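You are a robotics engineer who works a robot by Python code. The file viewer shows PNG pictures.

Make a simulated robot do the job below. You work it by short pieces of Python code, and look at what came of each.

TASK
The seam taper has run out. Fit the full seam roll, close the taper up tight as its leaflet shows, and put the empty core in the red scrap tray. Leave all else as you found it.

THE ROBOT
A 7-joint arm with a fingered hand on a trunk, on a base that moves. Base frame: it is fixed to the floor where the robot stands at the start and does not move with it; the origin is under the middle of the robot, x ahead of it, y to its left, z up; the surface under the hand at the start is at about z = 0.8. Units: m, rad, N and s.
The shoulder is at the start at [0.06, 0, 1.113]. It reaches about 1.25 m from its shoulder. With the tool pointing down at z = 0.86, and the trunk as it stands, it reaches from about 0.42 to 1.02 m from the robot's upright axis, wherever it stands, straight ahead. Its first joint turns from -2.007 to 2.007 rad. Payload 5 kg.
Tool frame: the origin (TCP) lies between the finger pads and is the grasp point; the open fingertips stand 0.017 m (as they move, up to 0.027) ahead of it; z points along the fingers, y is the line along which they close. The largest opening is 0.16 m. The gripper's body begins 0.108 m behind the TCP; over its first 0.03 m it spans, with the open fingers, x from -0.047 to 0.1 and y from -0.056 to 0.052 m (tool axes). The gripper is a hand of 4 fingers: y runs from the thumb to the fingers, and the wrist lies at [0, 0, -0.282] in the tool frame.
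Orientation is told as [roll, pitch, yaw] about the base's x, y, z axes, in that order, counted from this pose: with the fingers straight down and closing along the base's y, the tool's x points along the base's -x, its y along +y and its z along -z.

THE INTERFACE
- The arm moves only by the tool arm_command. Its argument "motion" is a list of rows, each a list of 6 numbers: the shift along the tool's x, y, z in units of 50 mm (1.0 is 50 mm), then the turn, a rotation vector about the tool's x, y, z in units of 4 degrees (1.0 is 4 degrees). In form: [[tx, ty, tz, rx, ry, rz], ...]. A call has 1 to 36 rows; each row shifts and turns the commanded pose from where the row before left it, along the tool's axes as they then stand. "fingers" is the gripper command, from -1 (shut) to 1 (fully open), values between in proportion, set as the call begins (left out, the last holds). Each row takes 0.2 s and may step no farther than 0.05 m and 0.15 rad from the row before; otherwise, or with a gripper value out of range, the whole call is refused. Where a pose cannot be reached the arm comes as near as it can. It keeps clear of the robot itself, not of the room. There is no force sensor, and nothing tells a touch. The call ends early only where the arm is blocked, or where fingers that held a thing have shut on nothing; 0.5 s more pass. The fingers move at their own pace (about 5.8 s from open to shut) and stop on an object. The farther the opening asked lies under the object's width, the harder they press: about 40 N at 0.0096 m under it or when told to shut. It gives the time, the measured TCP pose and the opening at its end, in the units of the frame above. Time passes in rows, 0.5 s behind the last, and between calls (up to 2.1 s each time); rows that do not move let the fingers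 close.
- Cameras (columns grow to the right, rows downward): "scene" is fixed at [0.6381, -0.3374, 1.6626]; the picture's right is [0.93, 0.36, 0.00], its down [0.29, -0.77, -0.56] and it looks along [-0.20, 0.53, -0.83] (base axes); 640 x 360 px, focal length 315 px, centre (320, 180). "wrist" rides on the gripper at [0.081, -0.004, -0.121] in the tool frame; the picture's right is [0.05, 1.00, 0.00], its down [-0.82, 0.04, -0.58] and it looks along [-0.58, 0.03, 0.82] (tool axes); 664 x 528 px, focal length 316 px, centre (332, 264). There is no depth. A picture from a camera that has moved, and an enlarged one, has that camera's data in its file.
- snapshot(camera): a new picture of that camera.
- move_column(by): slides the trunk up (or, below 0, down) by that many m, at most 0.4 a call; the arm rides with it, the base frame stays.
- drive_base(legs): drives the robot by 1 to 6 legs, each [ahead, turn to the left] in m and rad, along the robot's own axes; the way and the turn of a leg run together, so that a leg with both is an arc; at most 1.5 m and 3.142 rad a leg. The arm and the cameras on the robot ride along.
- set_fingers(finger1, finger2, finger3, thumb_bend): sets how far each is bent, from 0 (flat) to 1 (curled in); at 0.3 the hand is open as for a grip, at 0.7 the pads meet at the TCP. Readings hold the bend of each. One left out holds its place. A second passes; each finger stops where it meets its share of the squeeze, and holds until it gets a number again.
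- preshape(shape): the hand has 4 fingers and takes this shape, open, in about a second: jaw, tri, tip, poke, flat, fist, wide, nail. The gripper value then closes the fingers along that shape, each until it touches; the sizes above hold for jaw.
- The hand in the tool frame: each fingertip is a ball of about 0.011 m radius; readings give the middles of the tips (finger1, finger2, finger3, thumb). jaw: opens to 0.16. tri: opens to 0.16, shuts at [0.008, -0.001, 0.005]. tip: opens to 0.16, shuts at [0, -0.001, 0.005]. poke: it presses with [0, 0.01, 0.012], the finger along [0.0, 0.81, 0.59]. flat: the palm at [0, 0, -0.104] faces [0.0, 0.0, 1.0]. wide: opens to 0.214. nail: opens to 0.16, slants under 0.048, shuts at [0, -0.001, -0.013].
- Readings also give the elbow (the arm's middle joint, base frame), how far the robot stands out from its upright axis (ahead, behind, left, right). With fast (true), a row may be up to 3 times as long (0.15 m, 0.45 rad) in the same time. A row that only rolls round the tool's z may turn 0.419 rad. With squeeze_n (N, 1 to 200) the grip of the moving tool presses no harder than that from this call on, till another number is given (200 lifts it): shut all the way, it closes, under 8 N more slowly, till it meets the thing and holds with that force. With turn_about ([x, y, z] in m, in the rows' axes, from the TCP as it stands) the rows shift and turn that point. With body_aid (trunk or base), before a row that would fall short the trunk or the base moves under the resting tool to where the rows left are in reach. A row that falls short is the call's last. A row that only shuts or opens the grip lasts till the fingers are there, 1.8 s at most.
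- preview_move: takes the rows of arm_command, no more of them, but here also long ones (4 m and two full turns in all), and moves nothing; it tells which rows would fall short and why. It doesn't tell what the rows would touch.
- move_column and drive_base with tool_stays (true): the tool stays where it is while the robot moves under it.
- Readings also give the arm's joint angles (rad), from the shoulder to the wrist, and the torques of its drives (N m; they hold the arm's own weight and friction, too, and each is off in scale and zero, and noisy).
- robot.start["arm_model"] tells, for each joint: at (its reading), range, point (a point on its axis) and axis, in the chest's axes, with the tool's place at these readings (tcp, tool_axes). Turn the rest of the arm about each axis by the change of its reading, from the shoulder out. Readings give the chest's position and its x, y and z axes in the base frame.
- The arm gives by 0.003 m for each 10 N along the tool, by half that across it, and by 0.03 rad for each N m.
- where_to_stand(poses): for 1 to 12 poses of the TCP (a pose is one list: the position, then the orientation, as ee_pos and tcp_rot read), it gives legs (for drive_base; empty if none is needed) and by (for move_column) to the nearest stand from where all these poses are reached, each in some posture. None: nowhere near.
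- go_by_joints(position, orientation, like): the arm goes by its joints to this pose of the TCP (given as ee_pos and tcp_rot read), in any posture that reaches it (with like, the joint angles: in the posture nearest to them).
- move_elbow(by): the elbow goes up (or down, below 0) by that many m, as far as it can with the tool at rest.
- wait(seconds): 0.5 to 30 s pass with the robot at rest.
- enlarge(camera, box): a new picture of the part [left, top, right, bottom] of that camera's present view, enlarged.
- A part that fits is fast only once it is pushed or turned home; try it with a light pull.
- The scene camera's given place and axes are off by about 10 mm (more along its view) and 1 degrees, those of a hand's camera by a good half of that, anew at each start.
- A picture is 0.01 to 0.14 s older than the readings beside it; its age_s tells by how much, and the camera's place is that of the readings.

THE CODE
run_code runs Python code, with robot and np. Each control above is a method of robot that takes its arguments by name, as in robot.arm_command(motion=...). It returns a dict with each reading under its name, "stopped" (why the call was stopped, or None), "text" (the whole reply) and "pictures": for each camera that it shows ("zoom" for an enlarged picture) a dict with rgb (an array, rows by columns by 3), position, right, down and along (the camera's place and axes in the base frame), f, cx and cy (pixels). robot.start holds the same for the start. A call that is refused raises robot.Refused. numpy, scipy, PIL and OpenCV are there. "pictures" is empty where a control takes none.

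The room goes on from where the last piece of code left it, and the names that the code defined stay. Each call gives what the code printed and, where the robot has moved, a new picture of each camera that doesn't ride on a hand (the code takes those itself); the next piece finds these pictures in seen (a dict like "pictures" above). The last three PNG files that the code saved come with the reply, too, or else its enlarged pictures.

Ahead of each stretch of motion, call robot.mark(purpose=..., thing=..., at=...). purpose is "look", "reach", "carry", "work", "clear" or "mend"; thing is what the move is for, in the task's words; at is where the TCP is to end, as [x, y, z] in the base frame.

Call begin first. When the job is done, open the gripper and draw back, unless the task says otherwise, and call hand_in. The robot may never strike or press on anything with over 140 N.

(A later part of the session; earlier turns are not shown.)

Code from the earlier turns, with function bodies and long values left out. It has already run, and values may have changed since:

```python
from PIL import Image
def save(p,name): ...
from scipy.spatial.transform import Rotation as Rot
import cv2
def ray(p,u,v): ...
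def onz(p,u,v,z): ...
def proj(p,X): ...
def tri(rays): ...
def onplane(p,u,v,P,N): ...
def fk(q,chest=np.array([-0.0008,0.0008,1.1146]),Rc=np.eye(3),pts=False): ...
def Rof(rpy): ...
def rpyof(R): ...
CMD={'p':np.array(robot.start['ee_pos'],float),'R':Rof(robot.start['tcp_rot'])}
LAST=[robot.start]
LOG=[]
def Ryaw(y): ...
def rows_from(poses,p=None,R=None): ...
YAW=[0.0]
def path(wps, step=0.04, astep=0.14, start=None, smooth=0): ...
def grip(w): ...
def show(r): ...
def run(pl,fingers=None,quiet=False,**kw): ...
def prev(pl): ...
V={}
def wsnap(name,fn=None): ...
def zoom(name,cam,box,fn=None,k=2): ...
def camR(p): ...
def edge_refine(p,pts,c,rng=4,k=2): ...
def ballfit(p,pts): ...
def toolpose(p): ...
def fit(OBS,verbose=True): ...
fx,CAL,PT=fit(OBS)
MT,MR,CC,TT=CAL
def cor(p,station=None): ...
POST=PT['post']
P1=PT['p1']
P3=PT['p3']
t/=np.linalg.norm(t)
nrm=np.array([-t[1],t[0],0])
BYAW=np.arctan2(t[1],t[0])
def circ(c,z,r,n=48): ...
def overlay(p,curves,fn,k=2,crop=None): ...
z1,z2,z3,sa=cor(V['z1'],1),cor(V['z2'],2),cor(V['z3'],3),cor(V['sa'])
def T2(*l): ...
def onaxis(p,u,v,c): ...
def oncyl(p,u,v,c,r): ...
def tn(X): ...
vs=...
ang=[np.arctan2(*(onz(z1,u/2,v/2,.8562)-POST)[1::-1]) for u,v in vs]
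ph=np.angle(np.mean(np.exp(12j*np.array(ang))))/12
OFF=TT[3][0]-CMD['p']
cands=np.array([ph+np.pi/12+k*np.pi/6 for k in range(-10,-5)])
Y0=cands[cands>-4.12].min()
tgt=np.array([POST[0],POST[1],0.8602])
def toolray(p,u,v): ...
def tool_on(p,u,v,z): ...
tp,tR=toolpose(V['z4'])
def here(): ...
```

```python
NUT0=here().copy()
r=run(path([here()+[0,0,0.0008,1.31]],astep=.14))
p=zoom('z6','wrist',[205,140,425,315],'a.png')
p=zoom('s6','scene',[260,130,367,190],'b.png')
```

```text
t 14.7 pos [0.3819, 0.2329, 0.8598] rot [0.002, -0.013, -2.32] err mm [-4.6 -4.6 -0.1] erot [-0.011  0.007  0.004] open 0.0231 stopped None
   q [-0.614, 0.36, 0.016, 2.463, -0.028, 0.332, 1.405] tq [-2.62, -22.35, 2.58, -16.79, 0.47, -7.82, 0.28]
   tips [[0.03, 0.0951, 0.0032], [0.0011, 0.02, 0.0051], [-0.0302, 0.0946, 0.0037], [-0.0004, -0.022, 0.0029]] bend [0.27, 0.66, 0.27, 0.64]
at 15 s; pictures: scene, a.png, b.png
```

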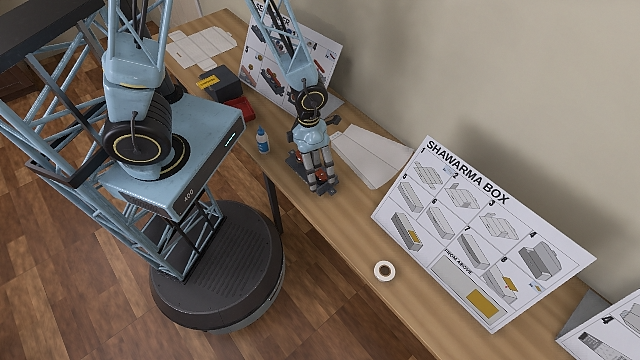

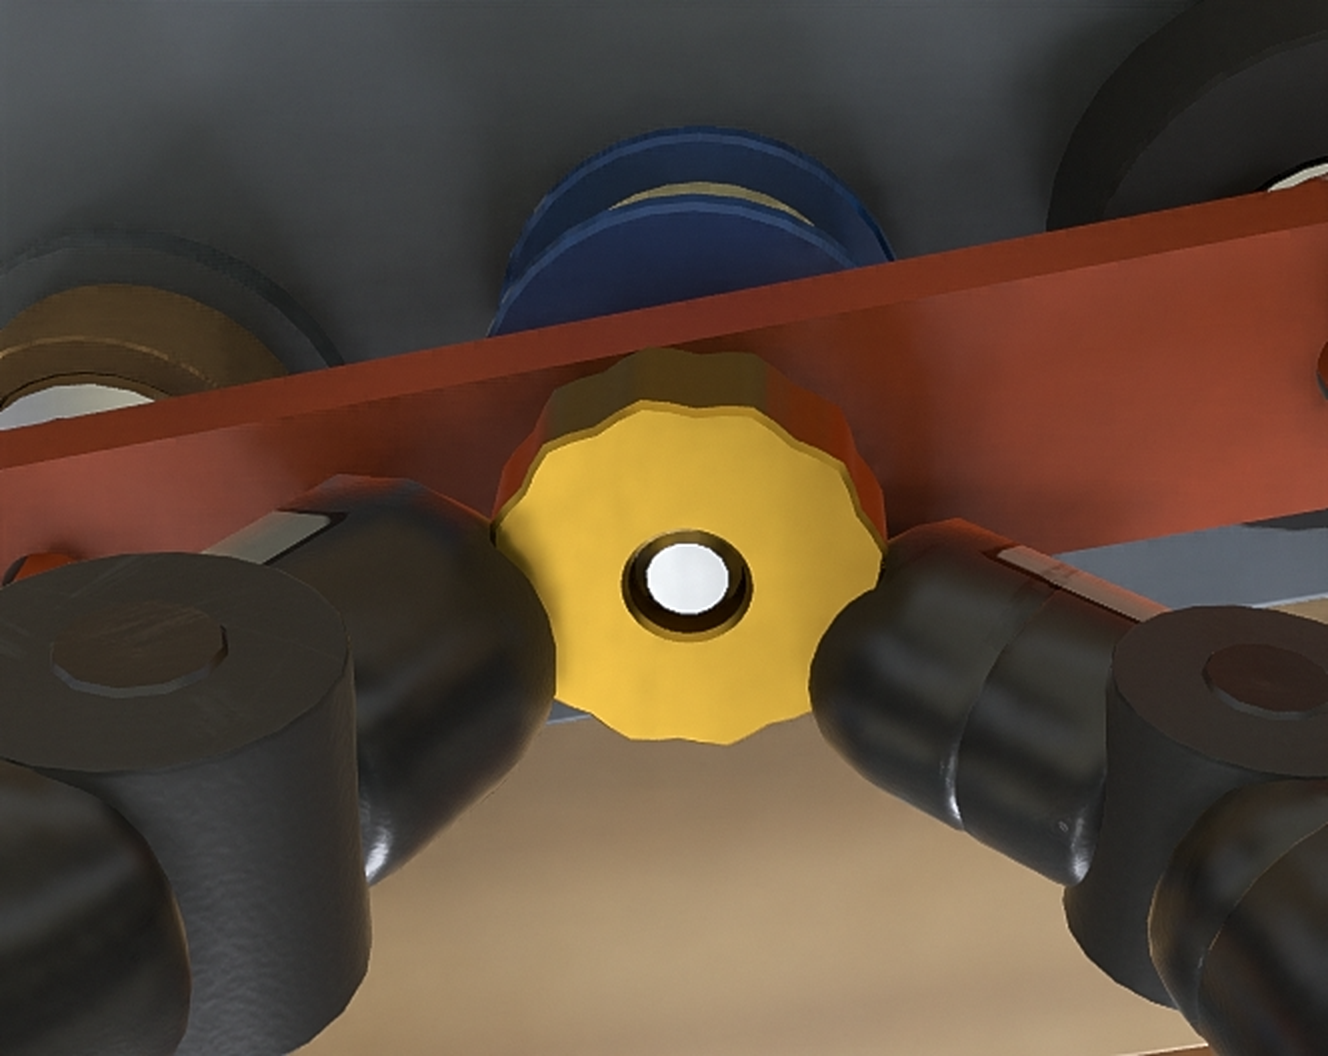

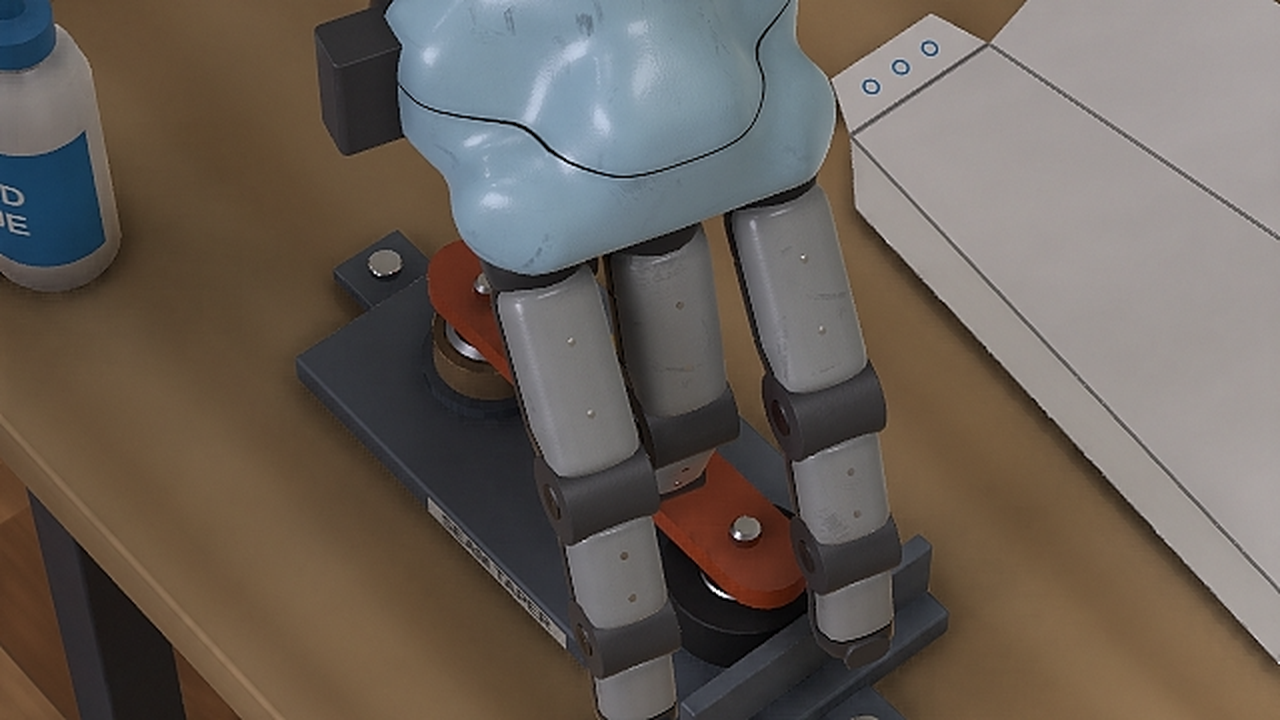

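```python
print(LAST[0]['text'])
def jac(r):
    q=np.array(r['joint angles']);ch=np.array(r['chest position']);X,R=fk(q,ch);J=np.zeros((6,7))
    for i in range(7):
        dq=q.copy();dq[i]+=1e-5;X2,R2=fk(dq,ch);J[:3,i]=(X2-X)/1e-5;J[3:,i]=Rot.from_matrix(R2@R.T).as_rotvec()/1e-5
    return J
J=jac(LAST[0]);dt=np.array(LAST[0]['joint torques'])-np.array([-0.6,-19,0,-6.4,0.15,-0.45,0.11]);print(dt);print(J)
p=zoom('s7','scene',[290,150,344,180],'a.png')
p=zoom('z7','wrist',[320,190,430,278])
tp,tR=toolpose(p);q=cor(p)
def edge(nn,z): return np.array([POST*[1,1,0]+s*t+nn*nrm+[0,0,z] for s in np.arange(-.06,.06,.001)])
c=tp+tR@np.array([0,0.020,0.0055])
overlay(q,[edge(-.0122,.842),edge(.0122,.842),[c+[0,0,-k*.001] for k in range(12)]],'b.png')
overlay(cor(V['s7']),[edge(-.0122,.842),edge(.0122,.842),[c+[0,0,-k*.001] for k in range(12)],circ(c,c[2],.011)],'c.png')
print(tn(c))
```

```text
time: 14.7
ee_pos: [0.3819, 0.2329, 0.8598]
tcp_rot: [0.002, -0.013, -2.32]
opening: 0.0231
shape: tip
bend: [0.27, 0.66, 0.27, 0.64]
fingertips: [[0.03, 0.0951, 0.0032], [0.0011, 0.02, 0.0051], [-0.0302, 0.0946, 0.0037], [-0.0004, -0.022, 0.0029]]
joint angles: [-0.614, 0.36, 0.016, 2.463, -0.028, 0.332, 1.405]
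joint torques: [-2.62, -22.35, 2.58, -16.79, 0.47, -7.82, 0.28]
elbow: [0.2362, 0.1259, 1.564]
joints allow a turn about the tool's z of: [2.793, -5.585]
trunk travel left (down, up): [-0.468, 0.522]
robot x, y, heading: [-0.001, -0.0008, 0.002]
stands out: [0.489, 0.31, 0.35, 0.35]
chest position: [-0.0006, -0.0004, 1.112]
chest axes: [[1.0, -0.0002, 0.0005], [0.0002, 1.0, 0.0005], [-0.0005, -0.0005, 1.0]]
[ -2.02  -3.35   2.58 -10.39   0.32  -7.37   0.17]
[[ 0.2333 -0.2074 -0.2698 -0.5712 -0.056  -0.2234  0.    ]
 [-0.3224 -0.1462  0.3748 -0.4144  0.0728 -0.1718  0.    ]
 [-0.     -0.398   0.0017 -0.1819 -0.0003  0.0037 -0.    ]
 [ 0.0001 -0.5762  0.2877 -0.5884  0.2503 -0.6097 -0.0084]
 [ 0.0002  0.8173  0.2028  0.8085  0.1889  0.7926 -0.0103]
 [-1.      0.      0.936   0.0057 -0.9496 -0.0031 -0.9999]]
[ 0.017  -0.012   0.8545]
at 15 s; pictures: a.png, b.png, c.png
```

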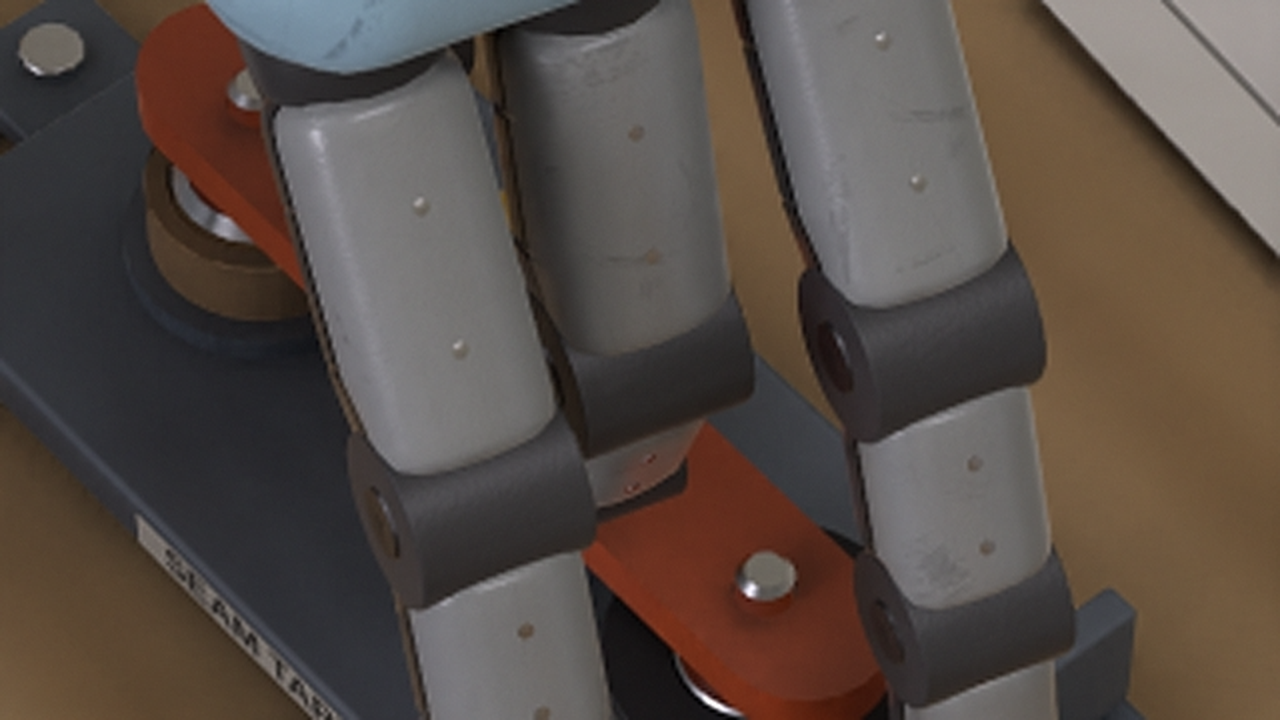

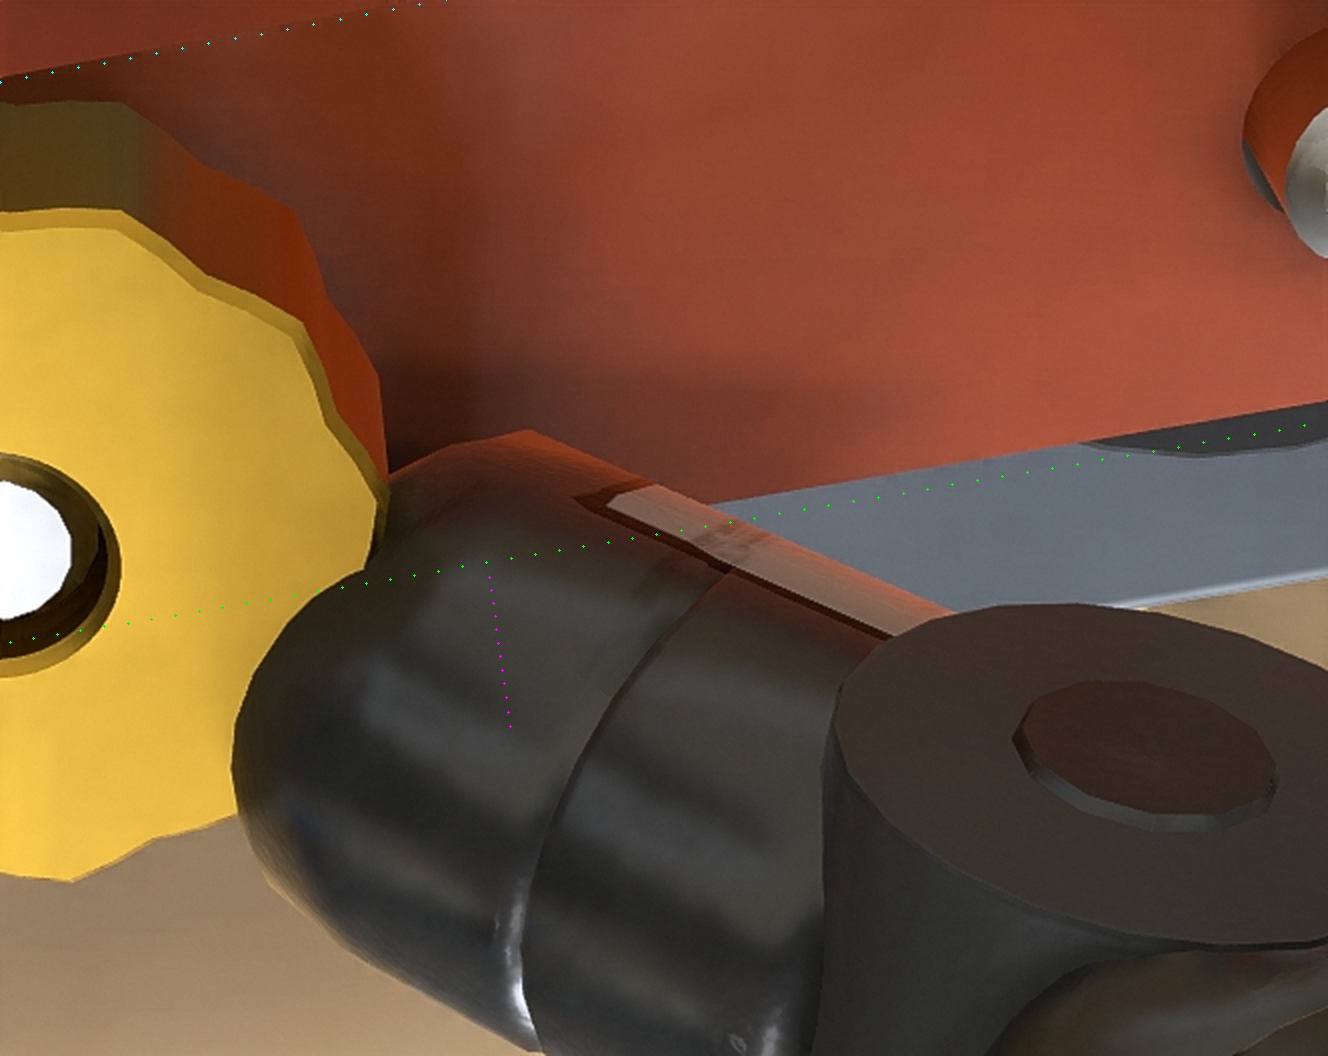

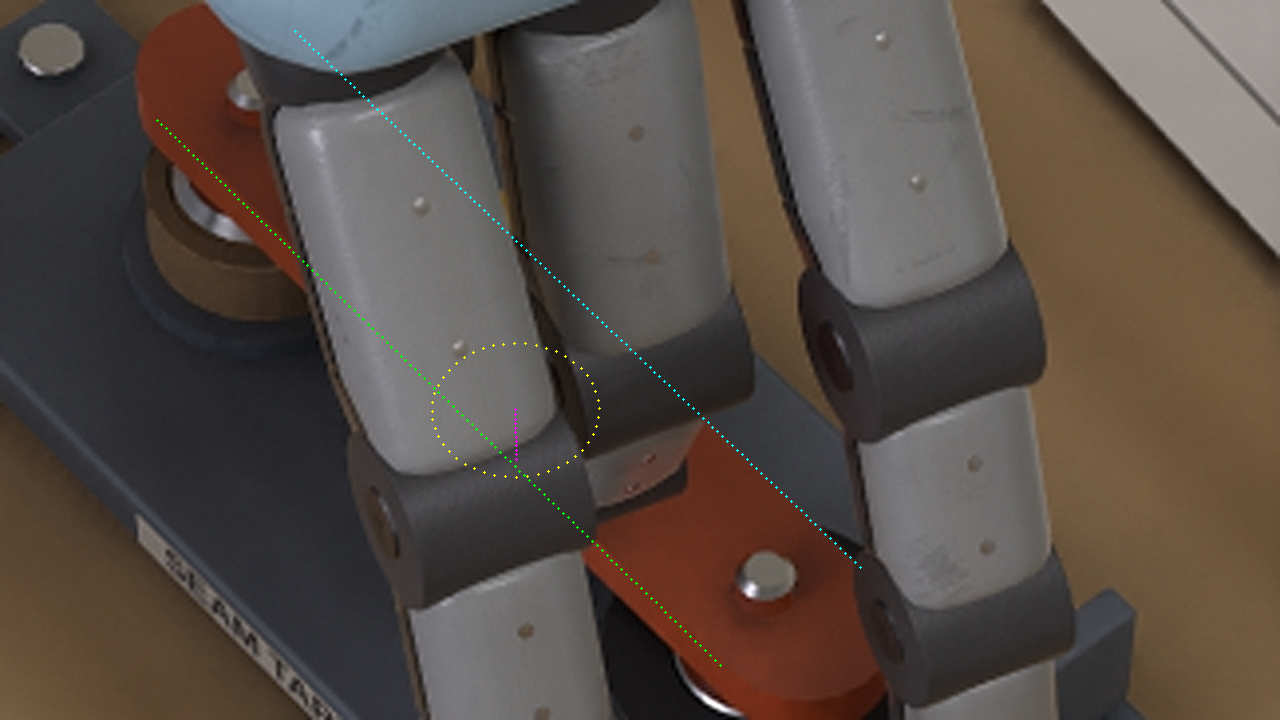

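```python
robot.mark(purpose='mend',thing='thumb nut: recentre the pinch',at=[0.3874,0.2383,0.860])
r=run([here()],fingers=grip(0.035),squeeze_n=12)
p=zoom('z8','wrist',[205,140,425,315],'a.png')
print(toolpose(p)[0],r['chest position'])
```

```text
t 16.8 pos [0.3883, 0.2392, 0.8616] rot [-0.002, -0.002, -2.319] err mm [1.8 1.7 1.7] erot [-0.     0.003  0.005] open 0.0346 stopped None
   q [-0.607, 0.36, 0.023, 2.454, -0.021, 0.332, 1.398] tq [-0.24, -18.34, -0.37, -6.09, 0.06, -0.51, 0.13]
   tips [[0.03, 0.0951, 0.0032], [-0.0002, 0.0259, 0.0051], [-0.0302, 0.0946, 0.0037], [-0.0004, -0.0267, 0.0028]] bend [0.27, 0.63, 0.27, 0.62]
[0.3874 0.2385 0.8617] [-0.0008, 0.0013, 1.1125]
at 17 s; pictures: scene, a.png
```

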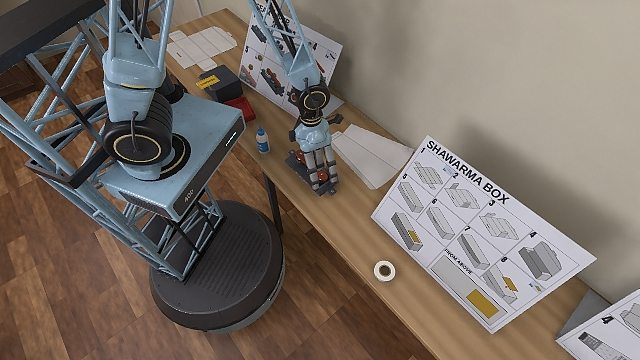

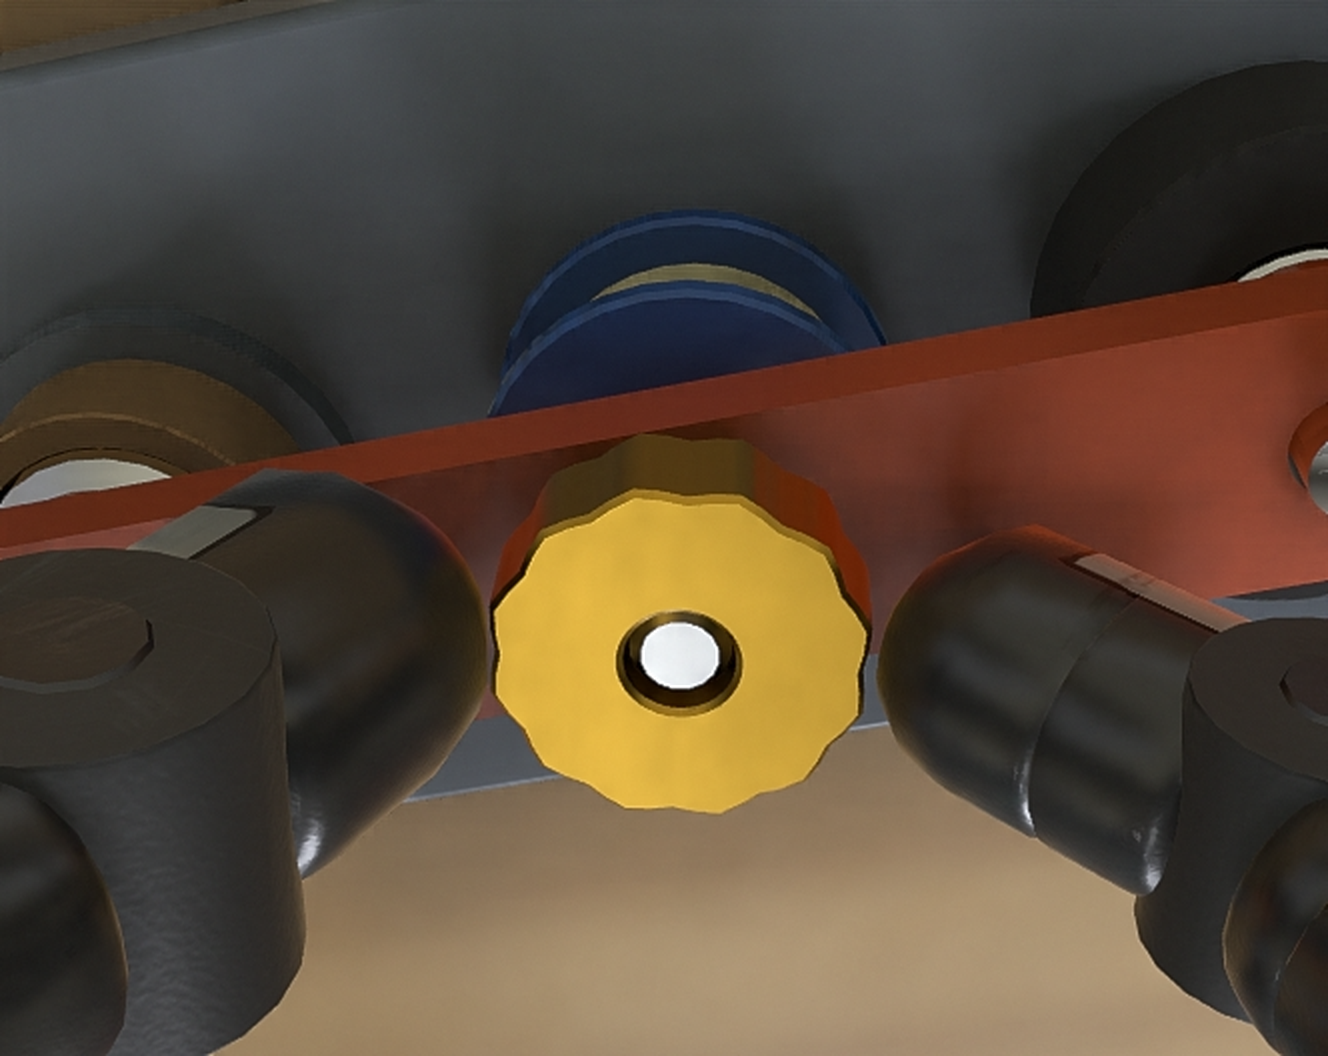

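```python
robot.mark(purpose='work',thing='thumb nut: unscrew',at=[0.3874,0.2383,0.862])
h=here()+[0,0,-0.0008,0]
r=run([h,h,h],fingers=-1,squeeze_n=12)
r=run(path([here()+[0,0,0.0006,1.83]],astep=.25))
p=zoom('z9','wrist',[205,140,425,315],'a.png')
p=zoom('s9','scene',[280,140,344,185],'b.png')
```

```text
t 18.5 pos [0.3873, 0.2379, 0.8601] rot [-0.002, -0.002, -2.319] err mm [0.8 0.4 1. ] erot [-0.     0.003  0.005] open 0.0276 stopped None
   q [-0.604, 0.361, 0.024, 2.456, -0.019, 0.328, 1.396] tq [-1.3, -18.0, 0.35, -5.58, 0.09, -0.55, 0.13]
   tips [[0.0295, 0.1045, 0.0], [0.0005, 0.0223, 0.0062], [-0.0301, 0.1006, 0.0018], [-0.0002, -0.0259, 0.0031]] bend [0.19, 0.64, 0.21, 0.63]
t 20.7 pos [0.389, 0.2382, 0.8616] rot [0.002, -0.004, -0.486] err mm [2.5 0.7 1.9] erot [-0.    -0.004  0.008] open 0.0273 stopped None
   q [-0.176, 0.403, 0.503, 2.457, -0.55, 0.374, 0.077] tq [-1.66, -17.06, 3.83, -4.32, 0.29, -0.41, 0.16]
   tips [[0.03, 0.0946, 0.0044], [0.0005, 0.0223, 0.0062], [-0.0296, 0.0957, 0.005], [-0.0002, -0.0259, 0.0031]] bend [0.27, 0.64, 0.27, 0.63]
at 21 s; pictures: scene, a.png, b.png
```

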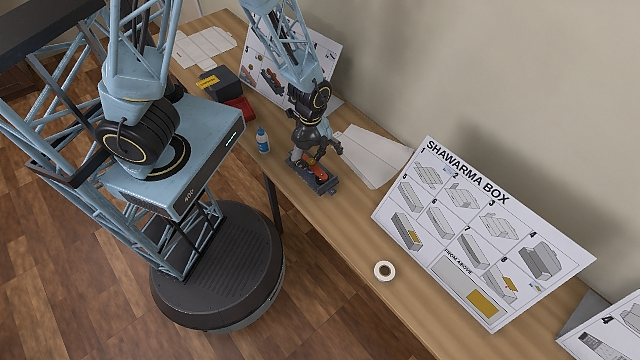

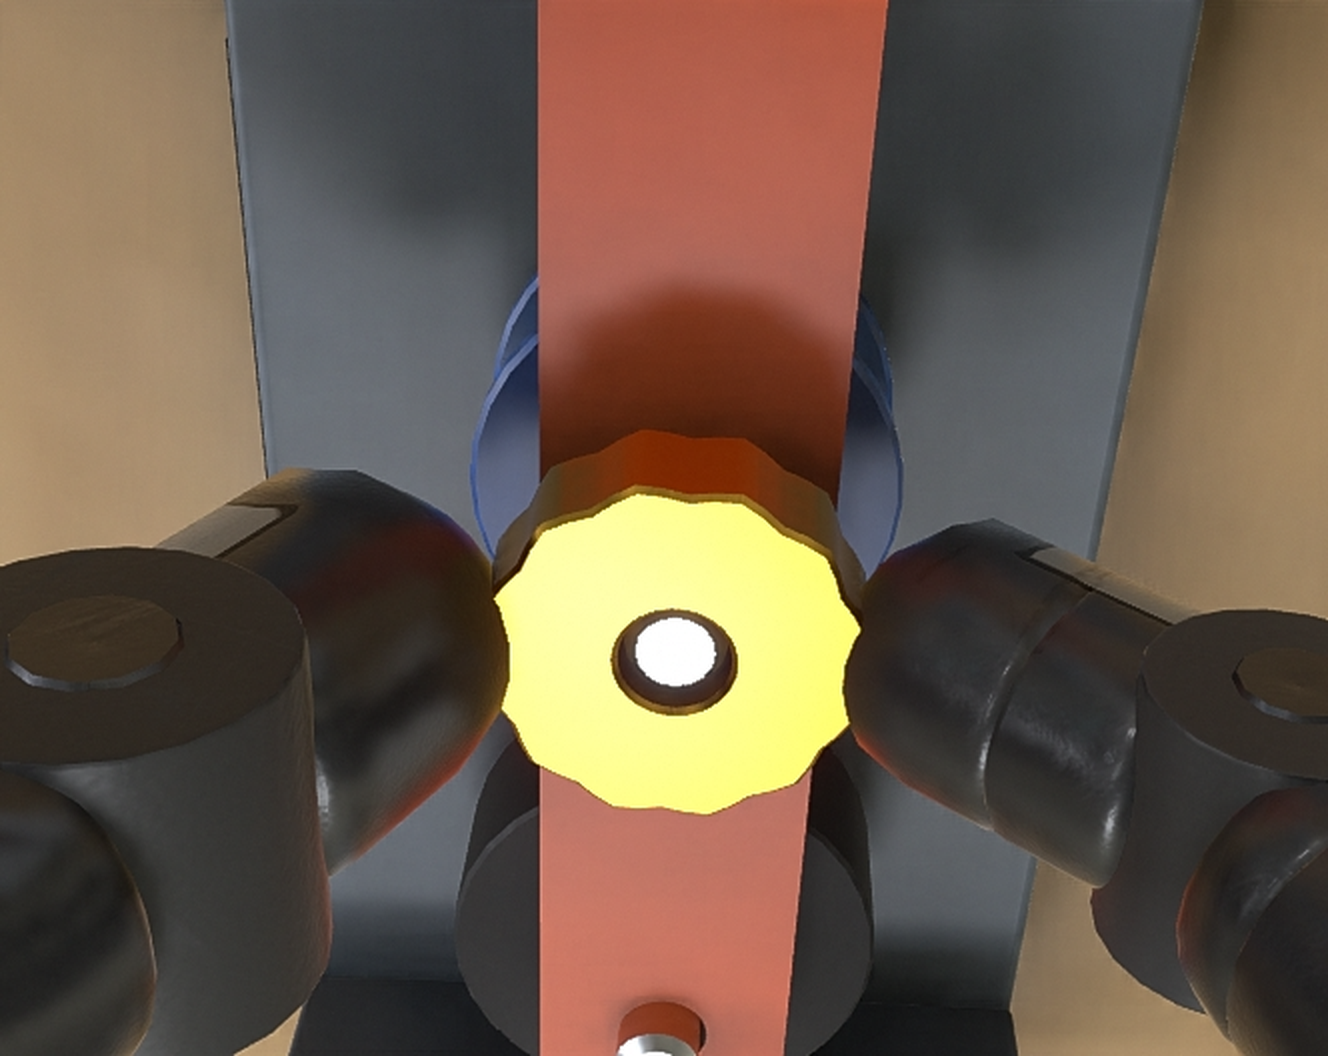

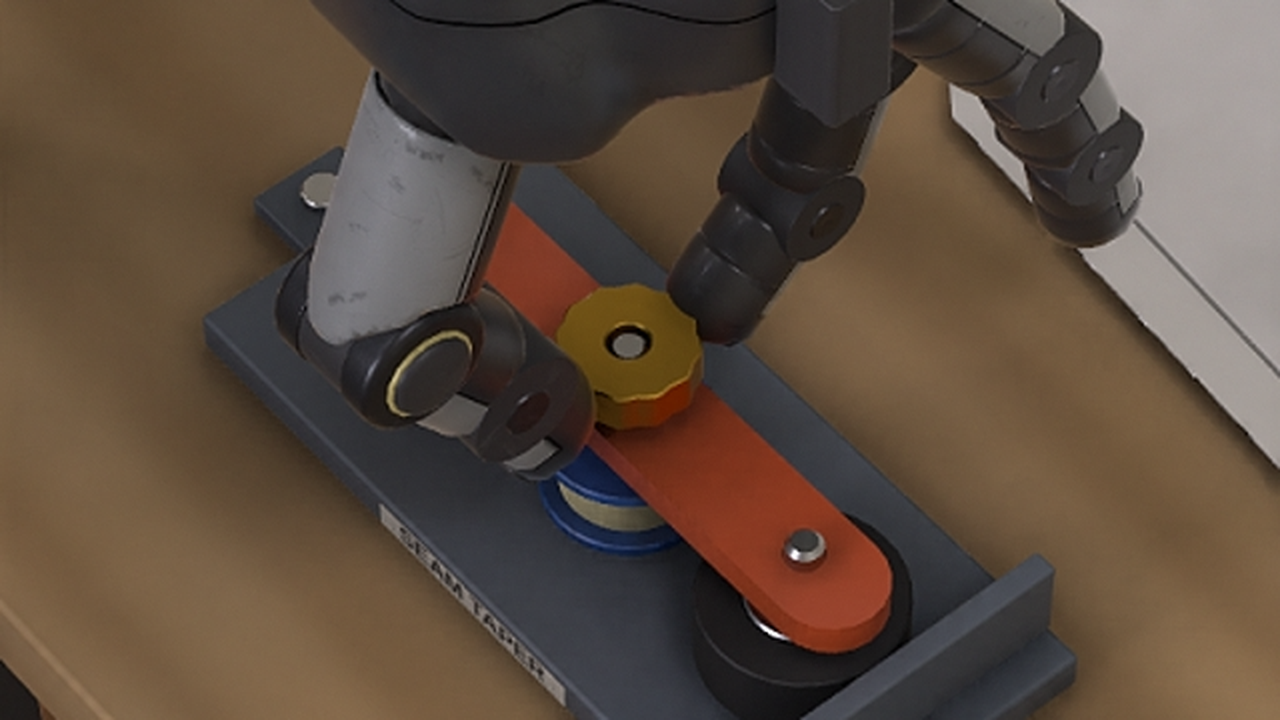

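```python
K="joints allow a turn about the tool's z of"
print(LAST[0].get(K))
pl=path([here()+[0,0,0.0007,np.pi]],astep=.35)
prev(pl)
```

```text
[4.538, -3.665]
every row is in reach
fingertips at the last pose, as now bent (base frame): [[0.369, 0.14, 0.858], [0.377, 0.219, 0.856], [0.316, 0.169, 0.857], [0.399, 0.261, 0.859]]
at 21 s; pictures: scene
```

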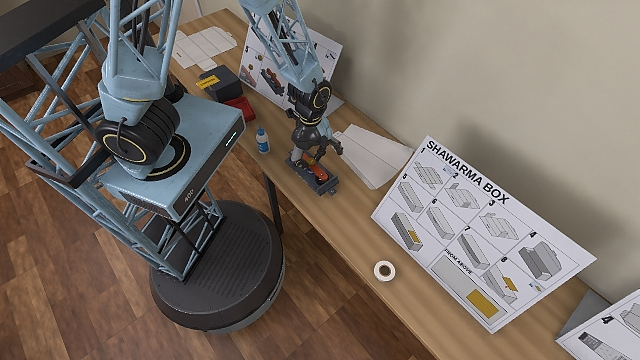

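```python
r=run(pl);print(r.get(K),r['elbow'])
p=zoom('z10','wrist',[205,140,425,315],'a.png')
p=zoom('s10','scene',[280,140,344,185],'b.png')
```

```text
t 22.9 pos [0.3869, 0.2381, 0.8619] rot [0.002, -0.005, 2.654] err mm [0.4 0.6 1.5] erot [0.001 0.005 0.006] open 0.0267 stopped None
   q [0.375, 0.745, 1.182, 2.456, -1.162, 0.749, -2.498] tq [-0.92, -19.24, 12.67, -5.76, -0.16, -0.41, 0.11]
   tips [[0.03, 0.0946, 0.0044], [0.0005, 0.0223, 0.0062], [-0.0296, 0.0957, 0.005], [0.0, -0.0262, 0.0036]] bend [0.27, 0.64, 0.27, 0.63]
[6.283, -0.524] [0.4046, -0.0911, 1.4688]
at 23 s; pictures: scene, a.png, b.png
```

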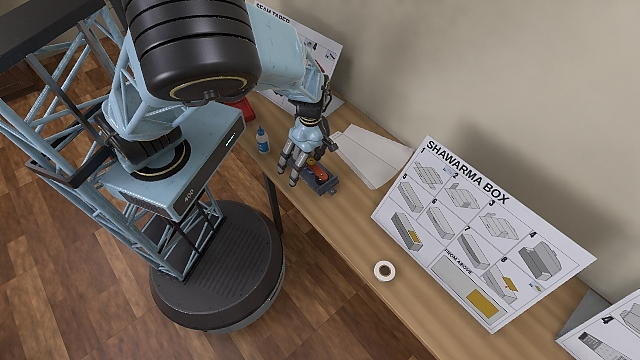

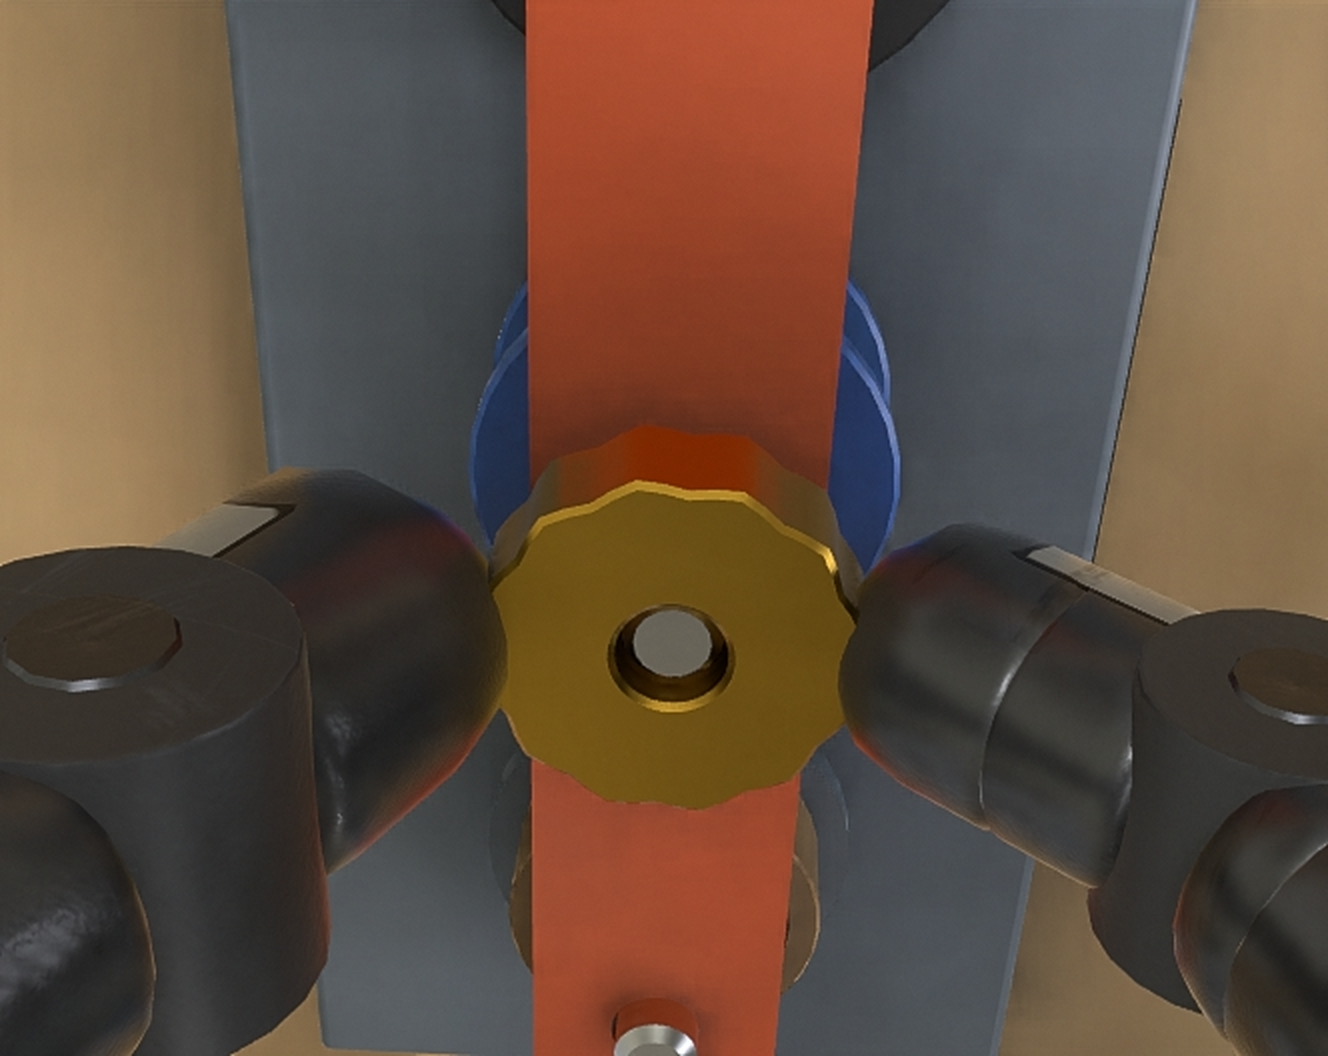

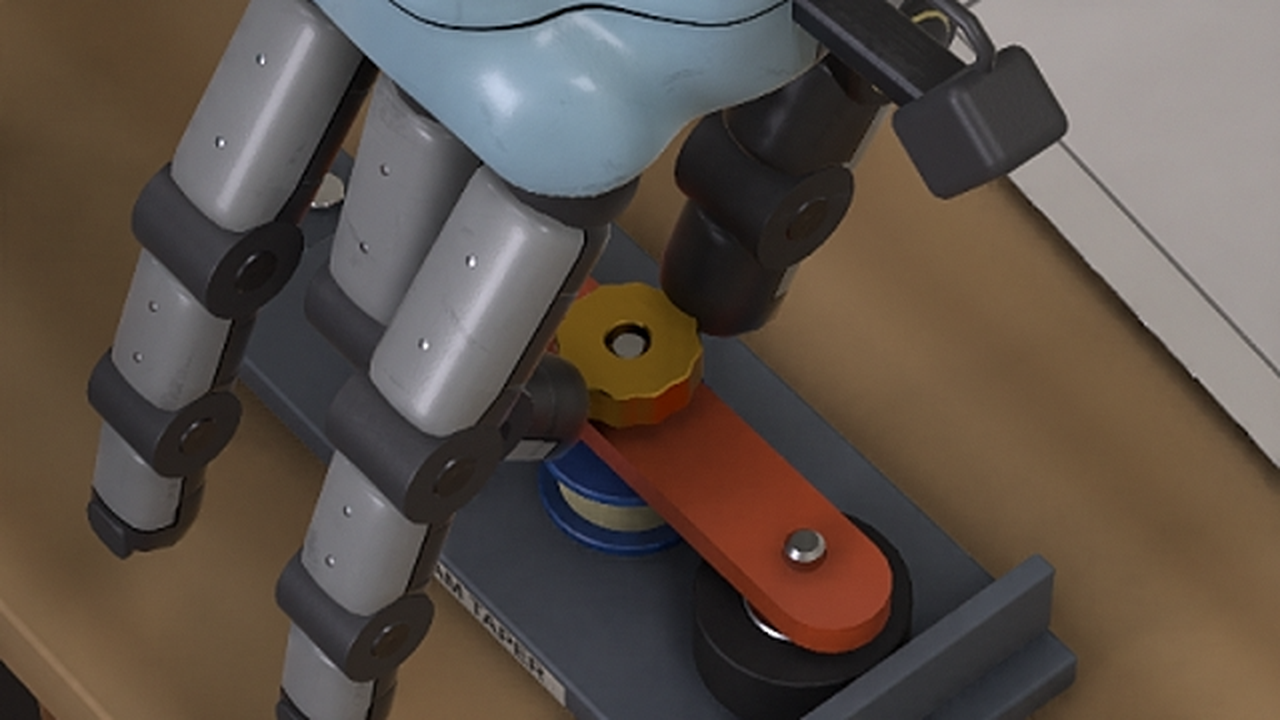

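```python
TURN=2*np.pi
r=run([here()+[0,0,0.002,0]])
p=zoom('z11','wrist',[205,140,425,315],'a.png')
```

```text
t 23.4 pos [0.3869, 0.2382, 0.8624] rot [0.001, -0.006, 2.647] err mm [ 0.4  0.7 -0. ] erot [ 0.002  0.006 -0.001] open 0.0267 stopped None
   q [0.375, 0.742, 1.182, 2.456, -1.159, 0.747, -2.492] tq [-0.99, -18.96, 13.1, -6.07, -0.22, -0.58, 0.17]
   tips [[0.03, 0.0946, 0.0044], [0.0005, 0.0223, 0.0062], [-0.0296, 0.0957, 0.005], [0.0, -0.0262, 0.0036]] bend [0.27, 0.64, 0.27, 0.63]
at 23 s; pictures: scene, a.png
```

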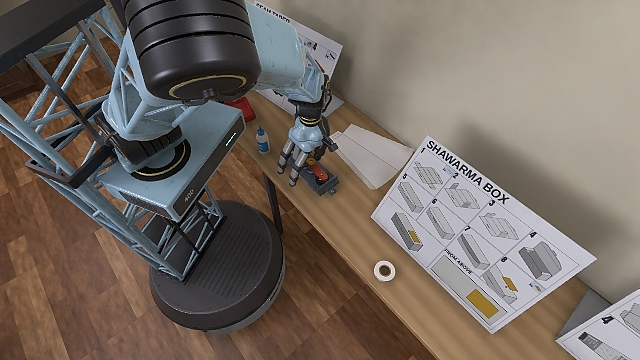

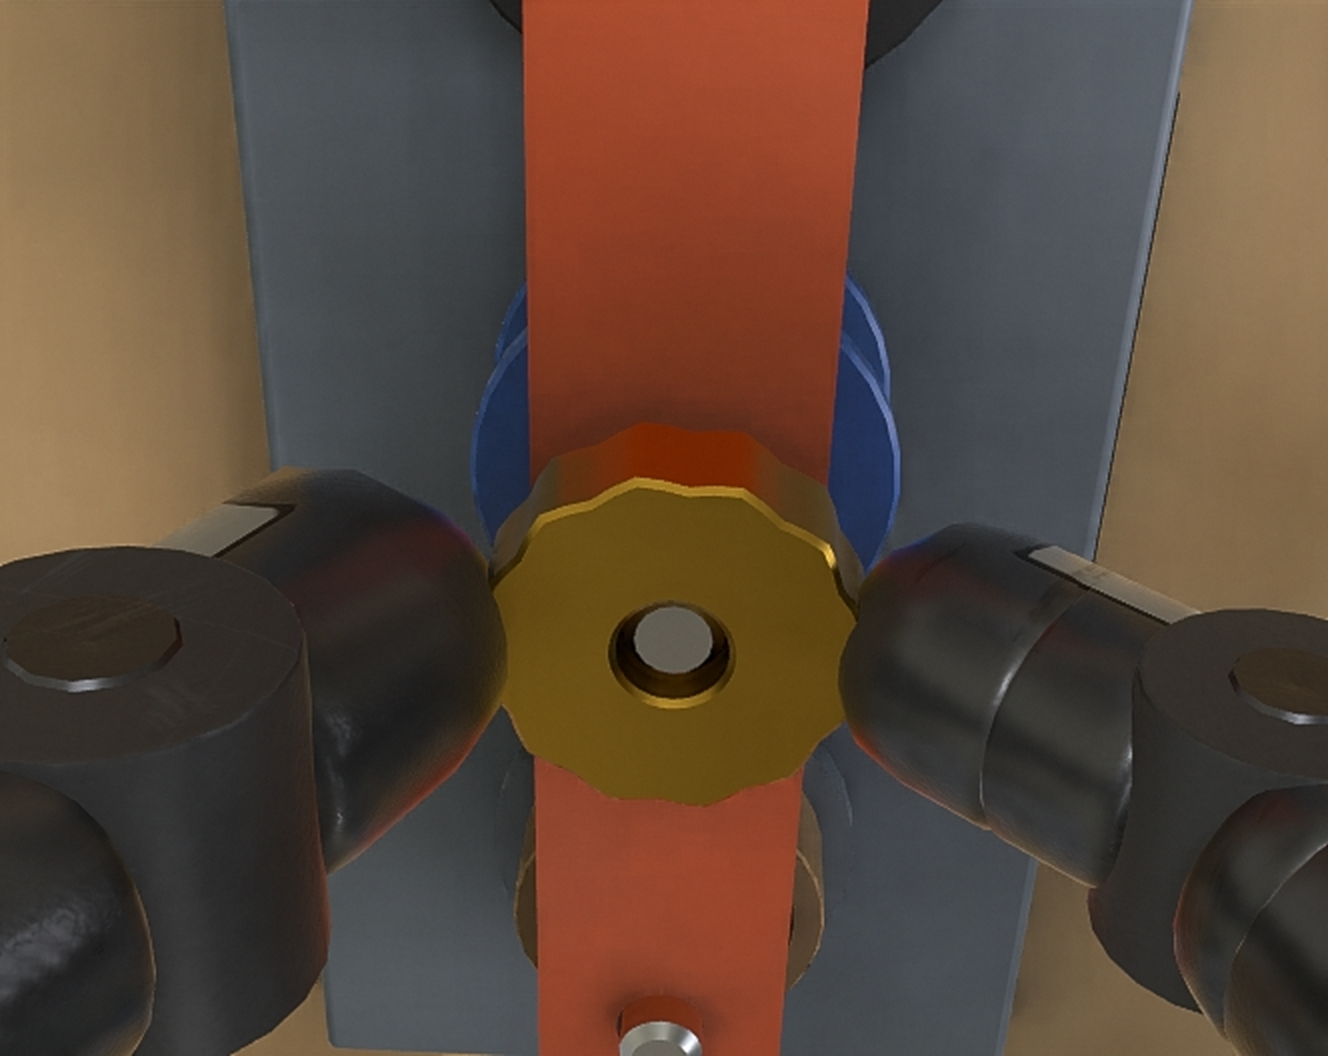

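```python
PITCH=0.00125
def rewind(ang,dz=0):
    h=here()+[0,0,dz,0]
    r=run([h],fingers=grip(0.039),quiet=True);print('open',r['opening'])
    assert r['opening']>0.035
    return run(path([here()+[0,0,0,ang]],astep=.41))
A=13*np.pi/6
r=rewind(-A,-0.002)
p=zoom('z12','wrist',[205,140,425,315],'a.png')
assert not r['stopped']
r=run([here()],fingers=-1,squeeze_n=12)
r=run(path([here()+[0,0,PITCH*(A-1)/2/np.pi,A-1],here()+[0,0,PITCH*A/2/np.pi+0.002,A]],astep=.38));TURN+=A
p=zoom('z13','wrist',[205,140,425,315],'b.png')
```

```text
open 0.0302
Traceback (most recent call last):
  File "code24", line 9, in <module>
    r=rewind(-A,-0.002)
  File "code24", line 6, in rewind
    assert r['opening']>0.035
           ^^^^^^^^^^^^^^^^^^
AssertionError
at 24 s; pictures: scene
```

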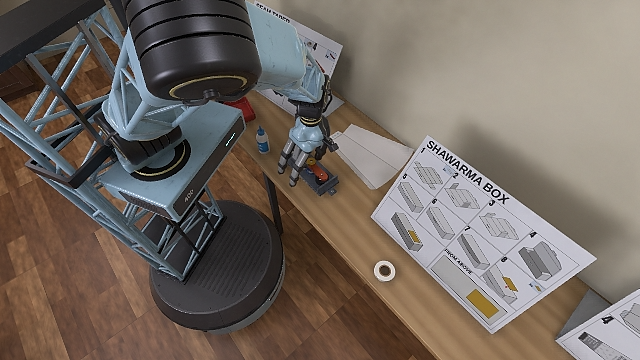

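```python
r=rewind(-A,0)
p=zoom('z12','wrist',[205,140,425,315],'a.png')
assert not r['stopped']
r=run([here()],fingers=-1,squeeze_n=12)
assert 0.024<r['opening']<0.029
r=run(path([here()+[0,0,PITCH*(A-1)/2/np.pi,A-1],here()+[0,0,PITCH*A/2/np.pi+0.002,A]],astep=.38));TURN+=A
p=zoom('z13','wrist',[205,140,425,315],'b.png')
```

```text
open 0.0397
t 29.1 pos [0.3871, 0.2385, 0.8612] rot [0.004, 0.002, 2.125] err mm [0.6 1.  0.8] erot [-0.004  0.002  0.001] open 0.0397 stopped None
   q [-1.025, 0.391, -0.435, 2.452, 0.452, 0.37, 2.784] tq [-0.35, -18.26, -3.3, -5.83, 0.01, -0.3, 0.15]
   tips [[0.0302, 0.1236, -0.0139], [-0.0006, 0.0301, 0.0054], [-0.0294, 0.1241, -0.0133], [0.0002, -0.0317, 0.0035]] bend [0.01, 0.6, 0.02, 0.6]
t 30.8 pos [0.3871, 0.2385, 0.8606] rot [0.005, 0.003, 2.13] err mm [0.6 1.  0.2] erot [-0.005  0.003  0.006] open 0.0255 stopped None
   q [-1.023, 0.391, -0.431, 2.452, 0.45, 0.37, 2.78] tq [-0.43, -18.28, -4.19, -5.95, 0.03, -0.38, 0.17]
   tips [[0.0291, 0.1047, -0.0011], [-0.0002, 0.0219, 0.0052], [-0.0301, 0.1082, -0.0003], [-0.0004, -0.0245, 0.0044]] bend [0.16, 0.65, 0.15, 0.64]
t 34.9 pos [0.3875, 0.2377, 0.8645] rot [-0.004, -0.003, 2.661] err mm [1.  0.2 0.7] erot [0.005 0.001 0.013] open 0.0249 stopped None
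   q [0.387, 0.749, 1.197, 2.457, -1.166, 0.756, -2.503] tq [-0.09, -19.66, 12.23, -5.64, -0.09, 0.68, 0.18]
   tips [[0.0301, 0.0941, 0.0042], [0.0, 0.0207, 0.0058], [-0.0299, 0.0947, 0.0042], [-0.0004, -0.0245, 0.0044]] bend [0.27, 0.65, 0.27, 0.64]
at 35 s; pictures: scene, a.png, b.png
```

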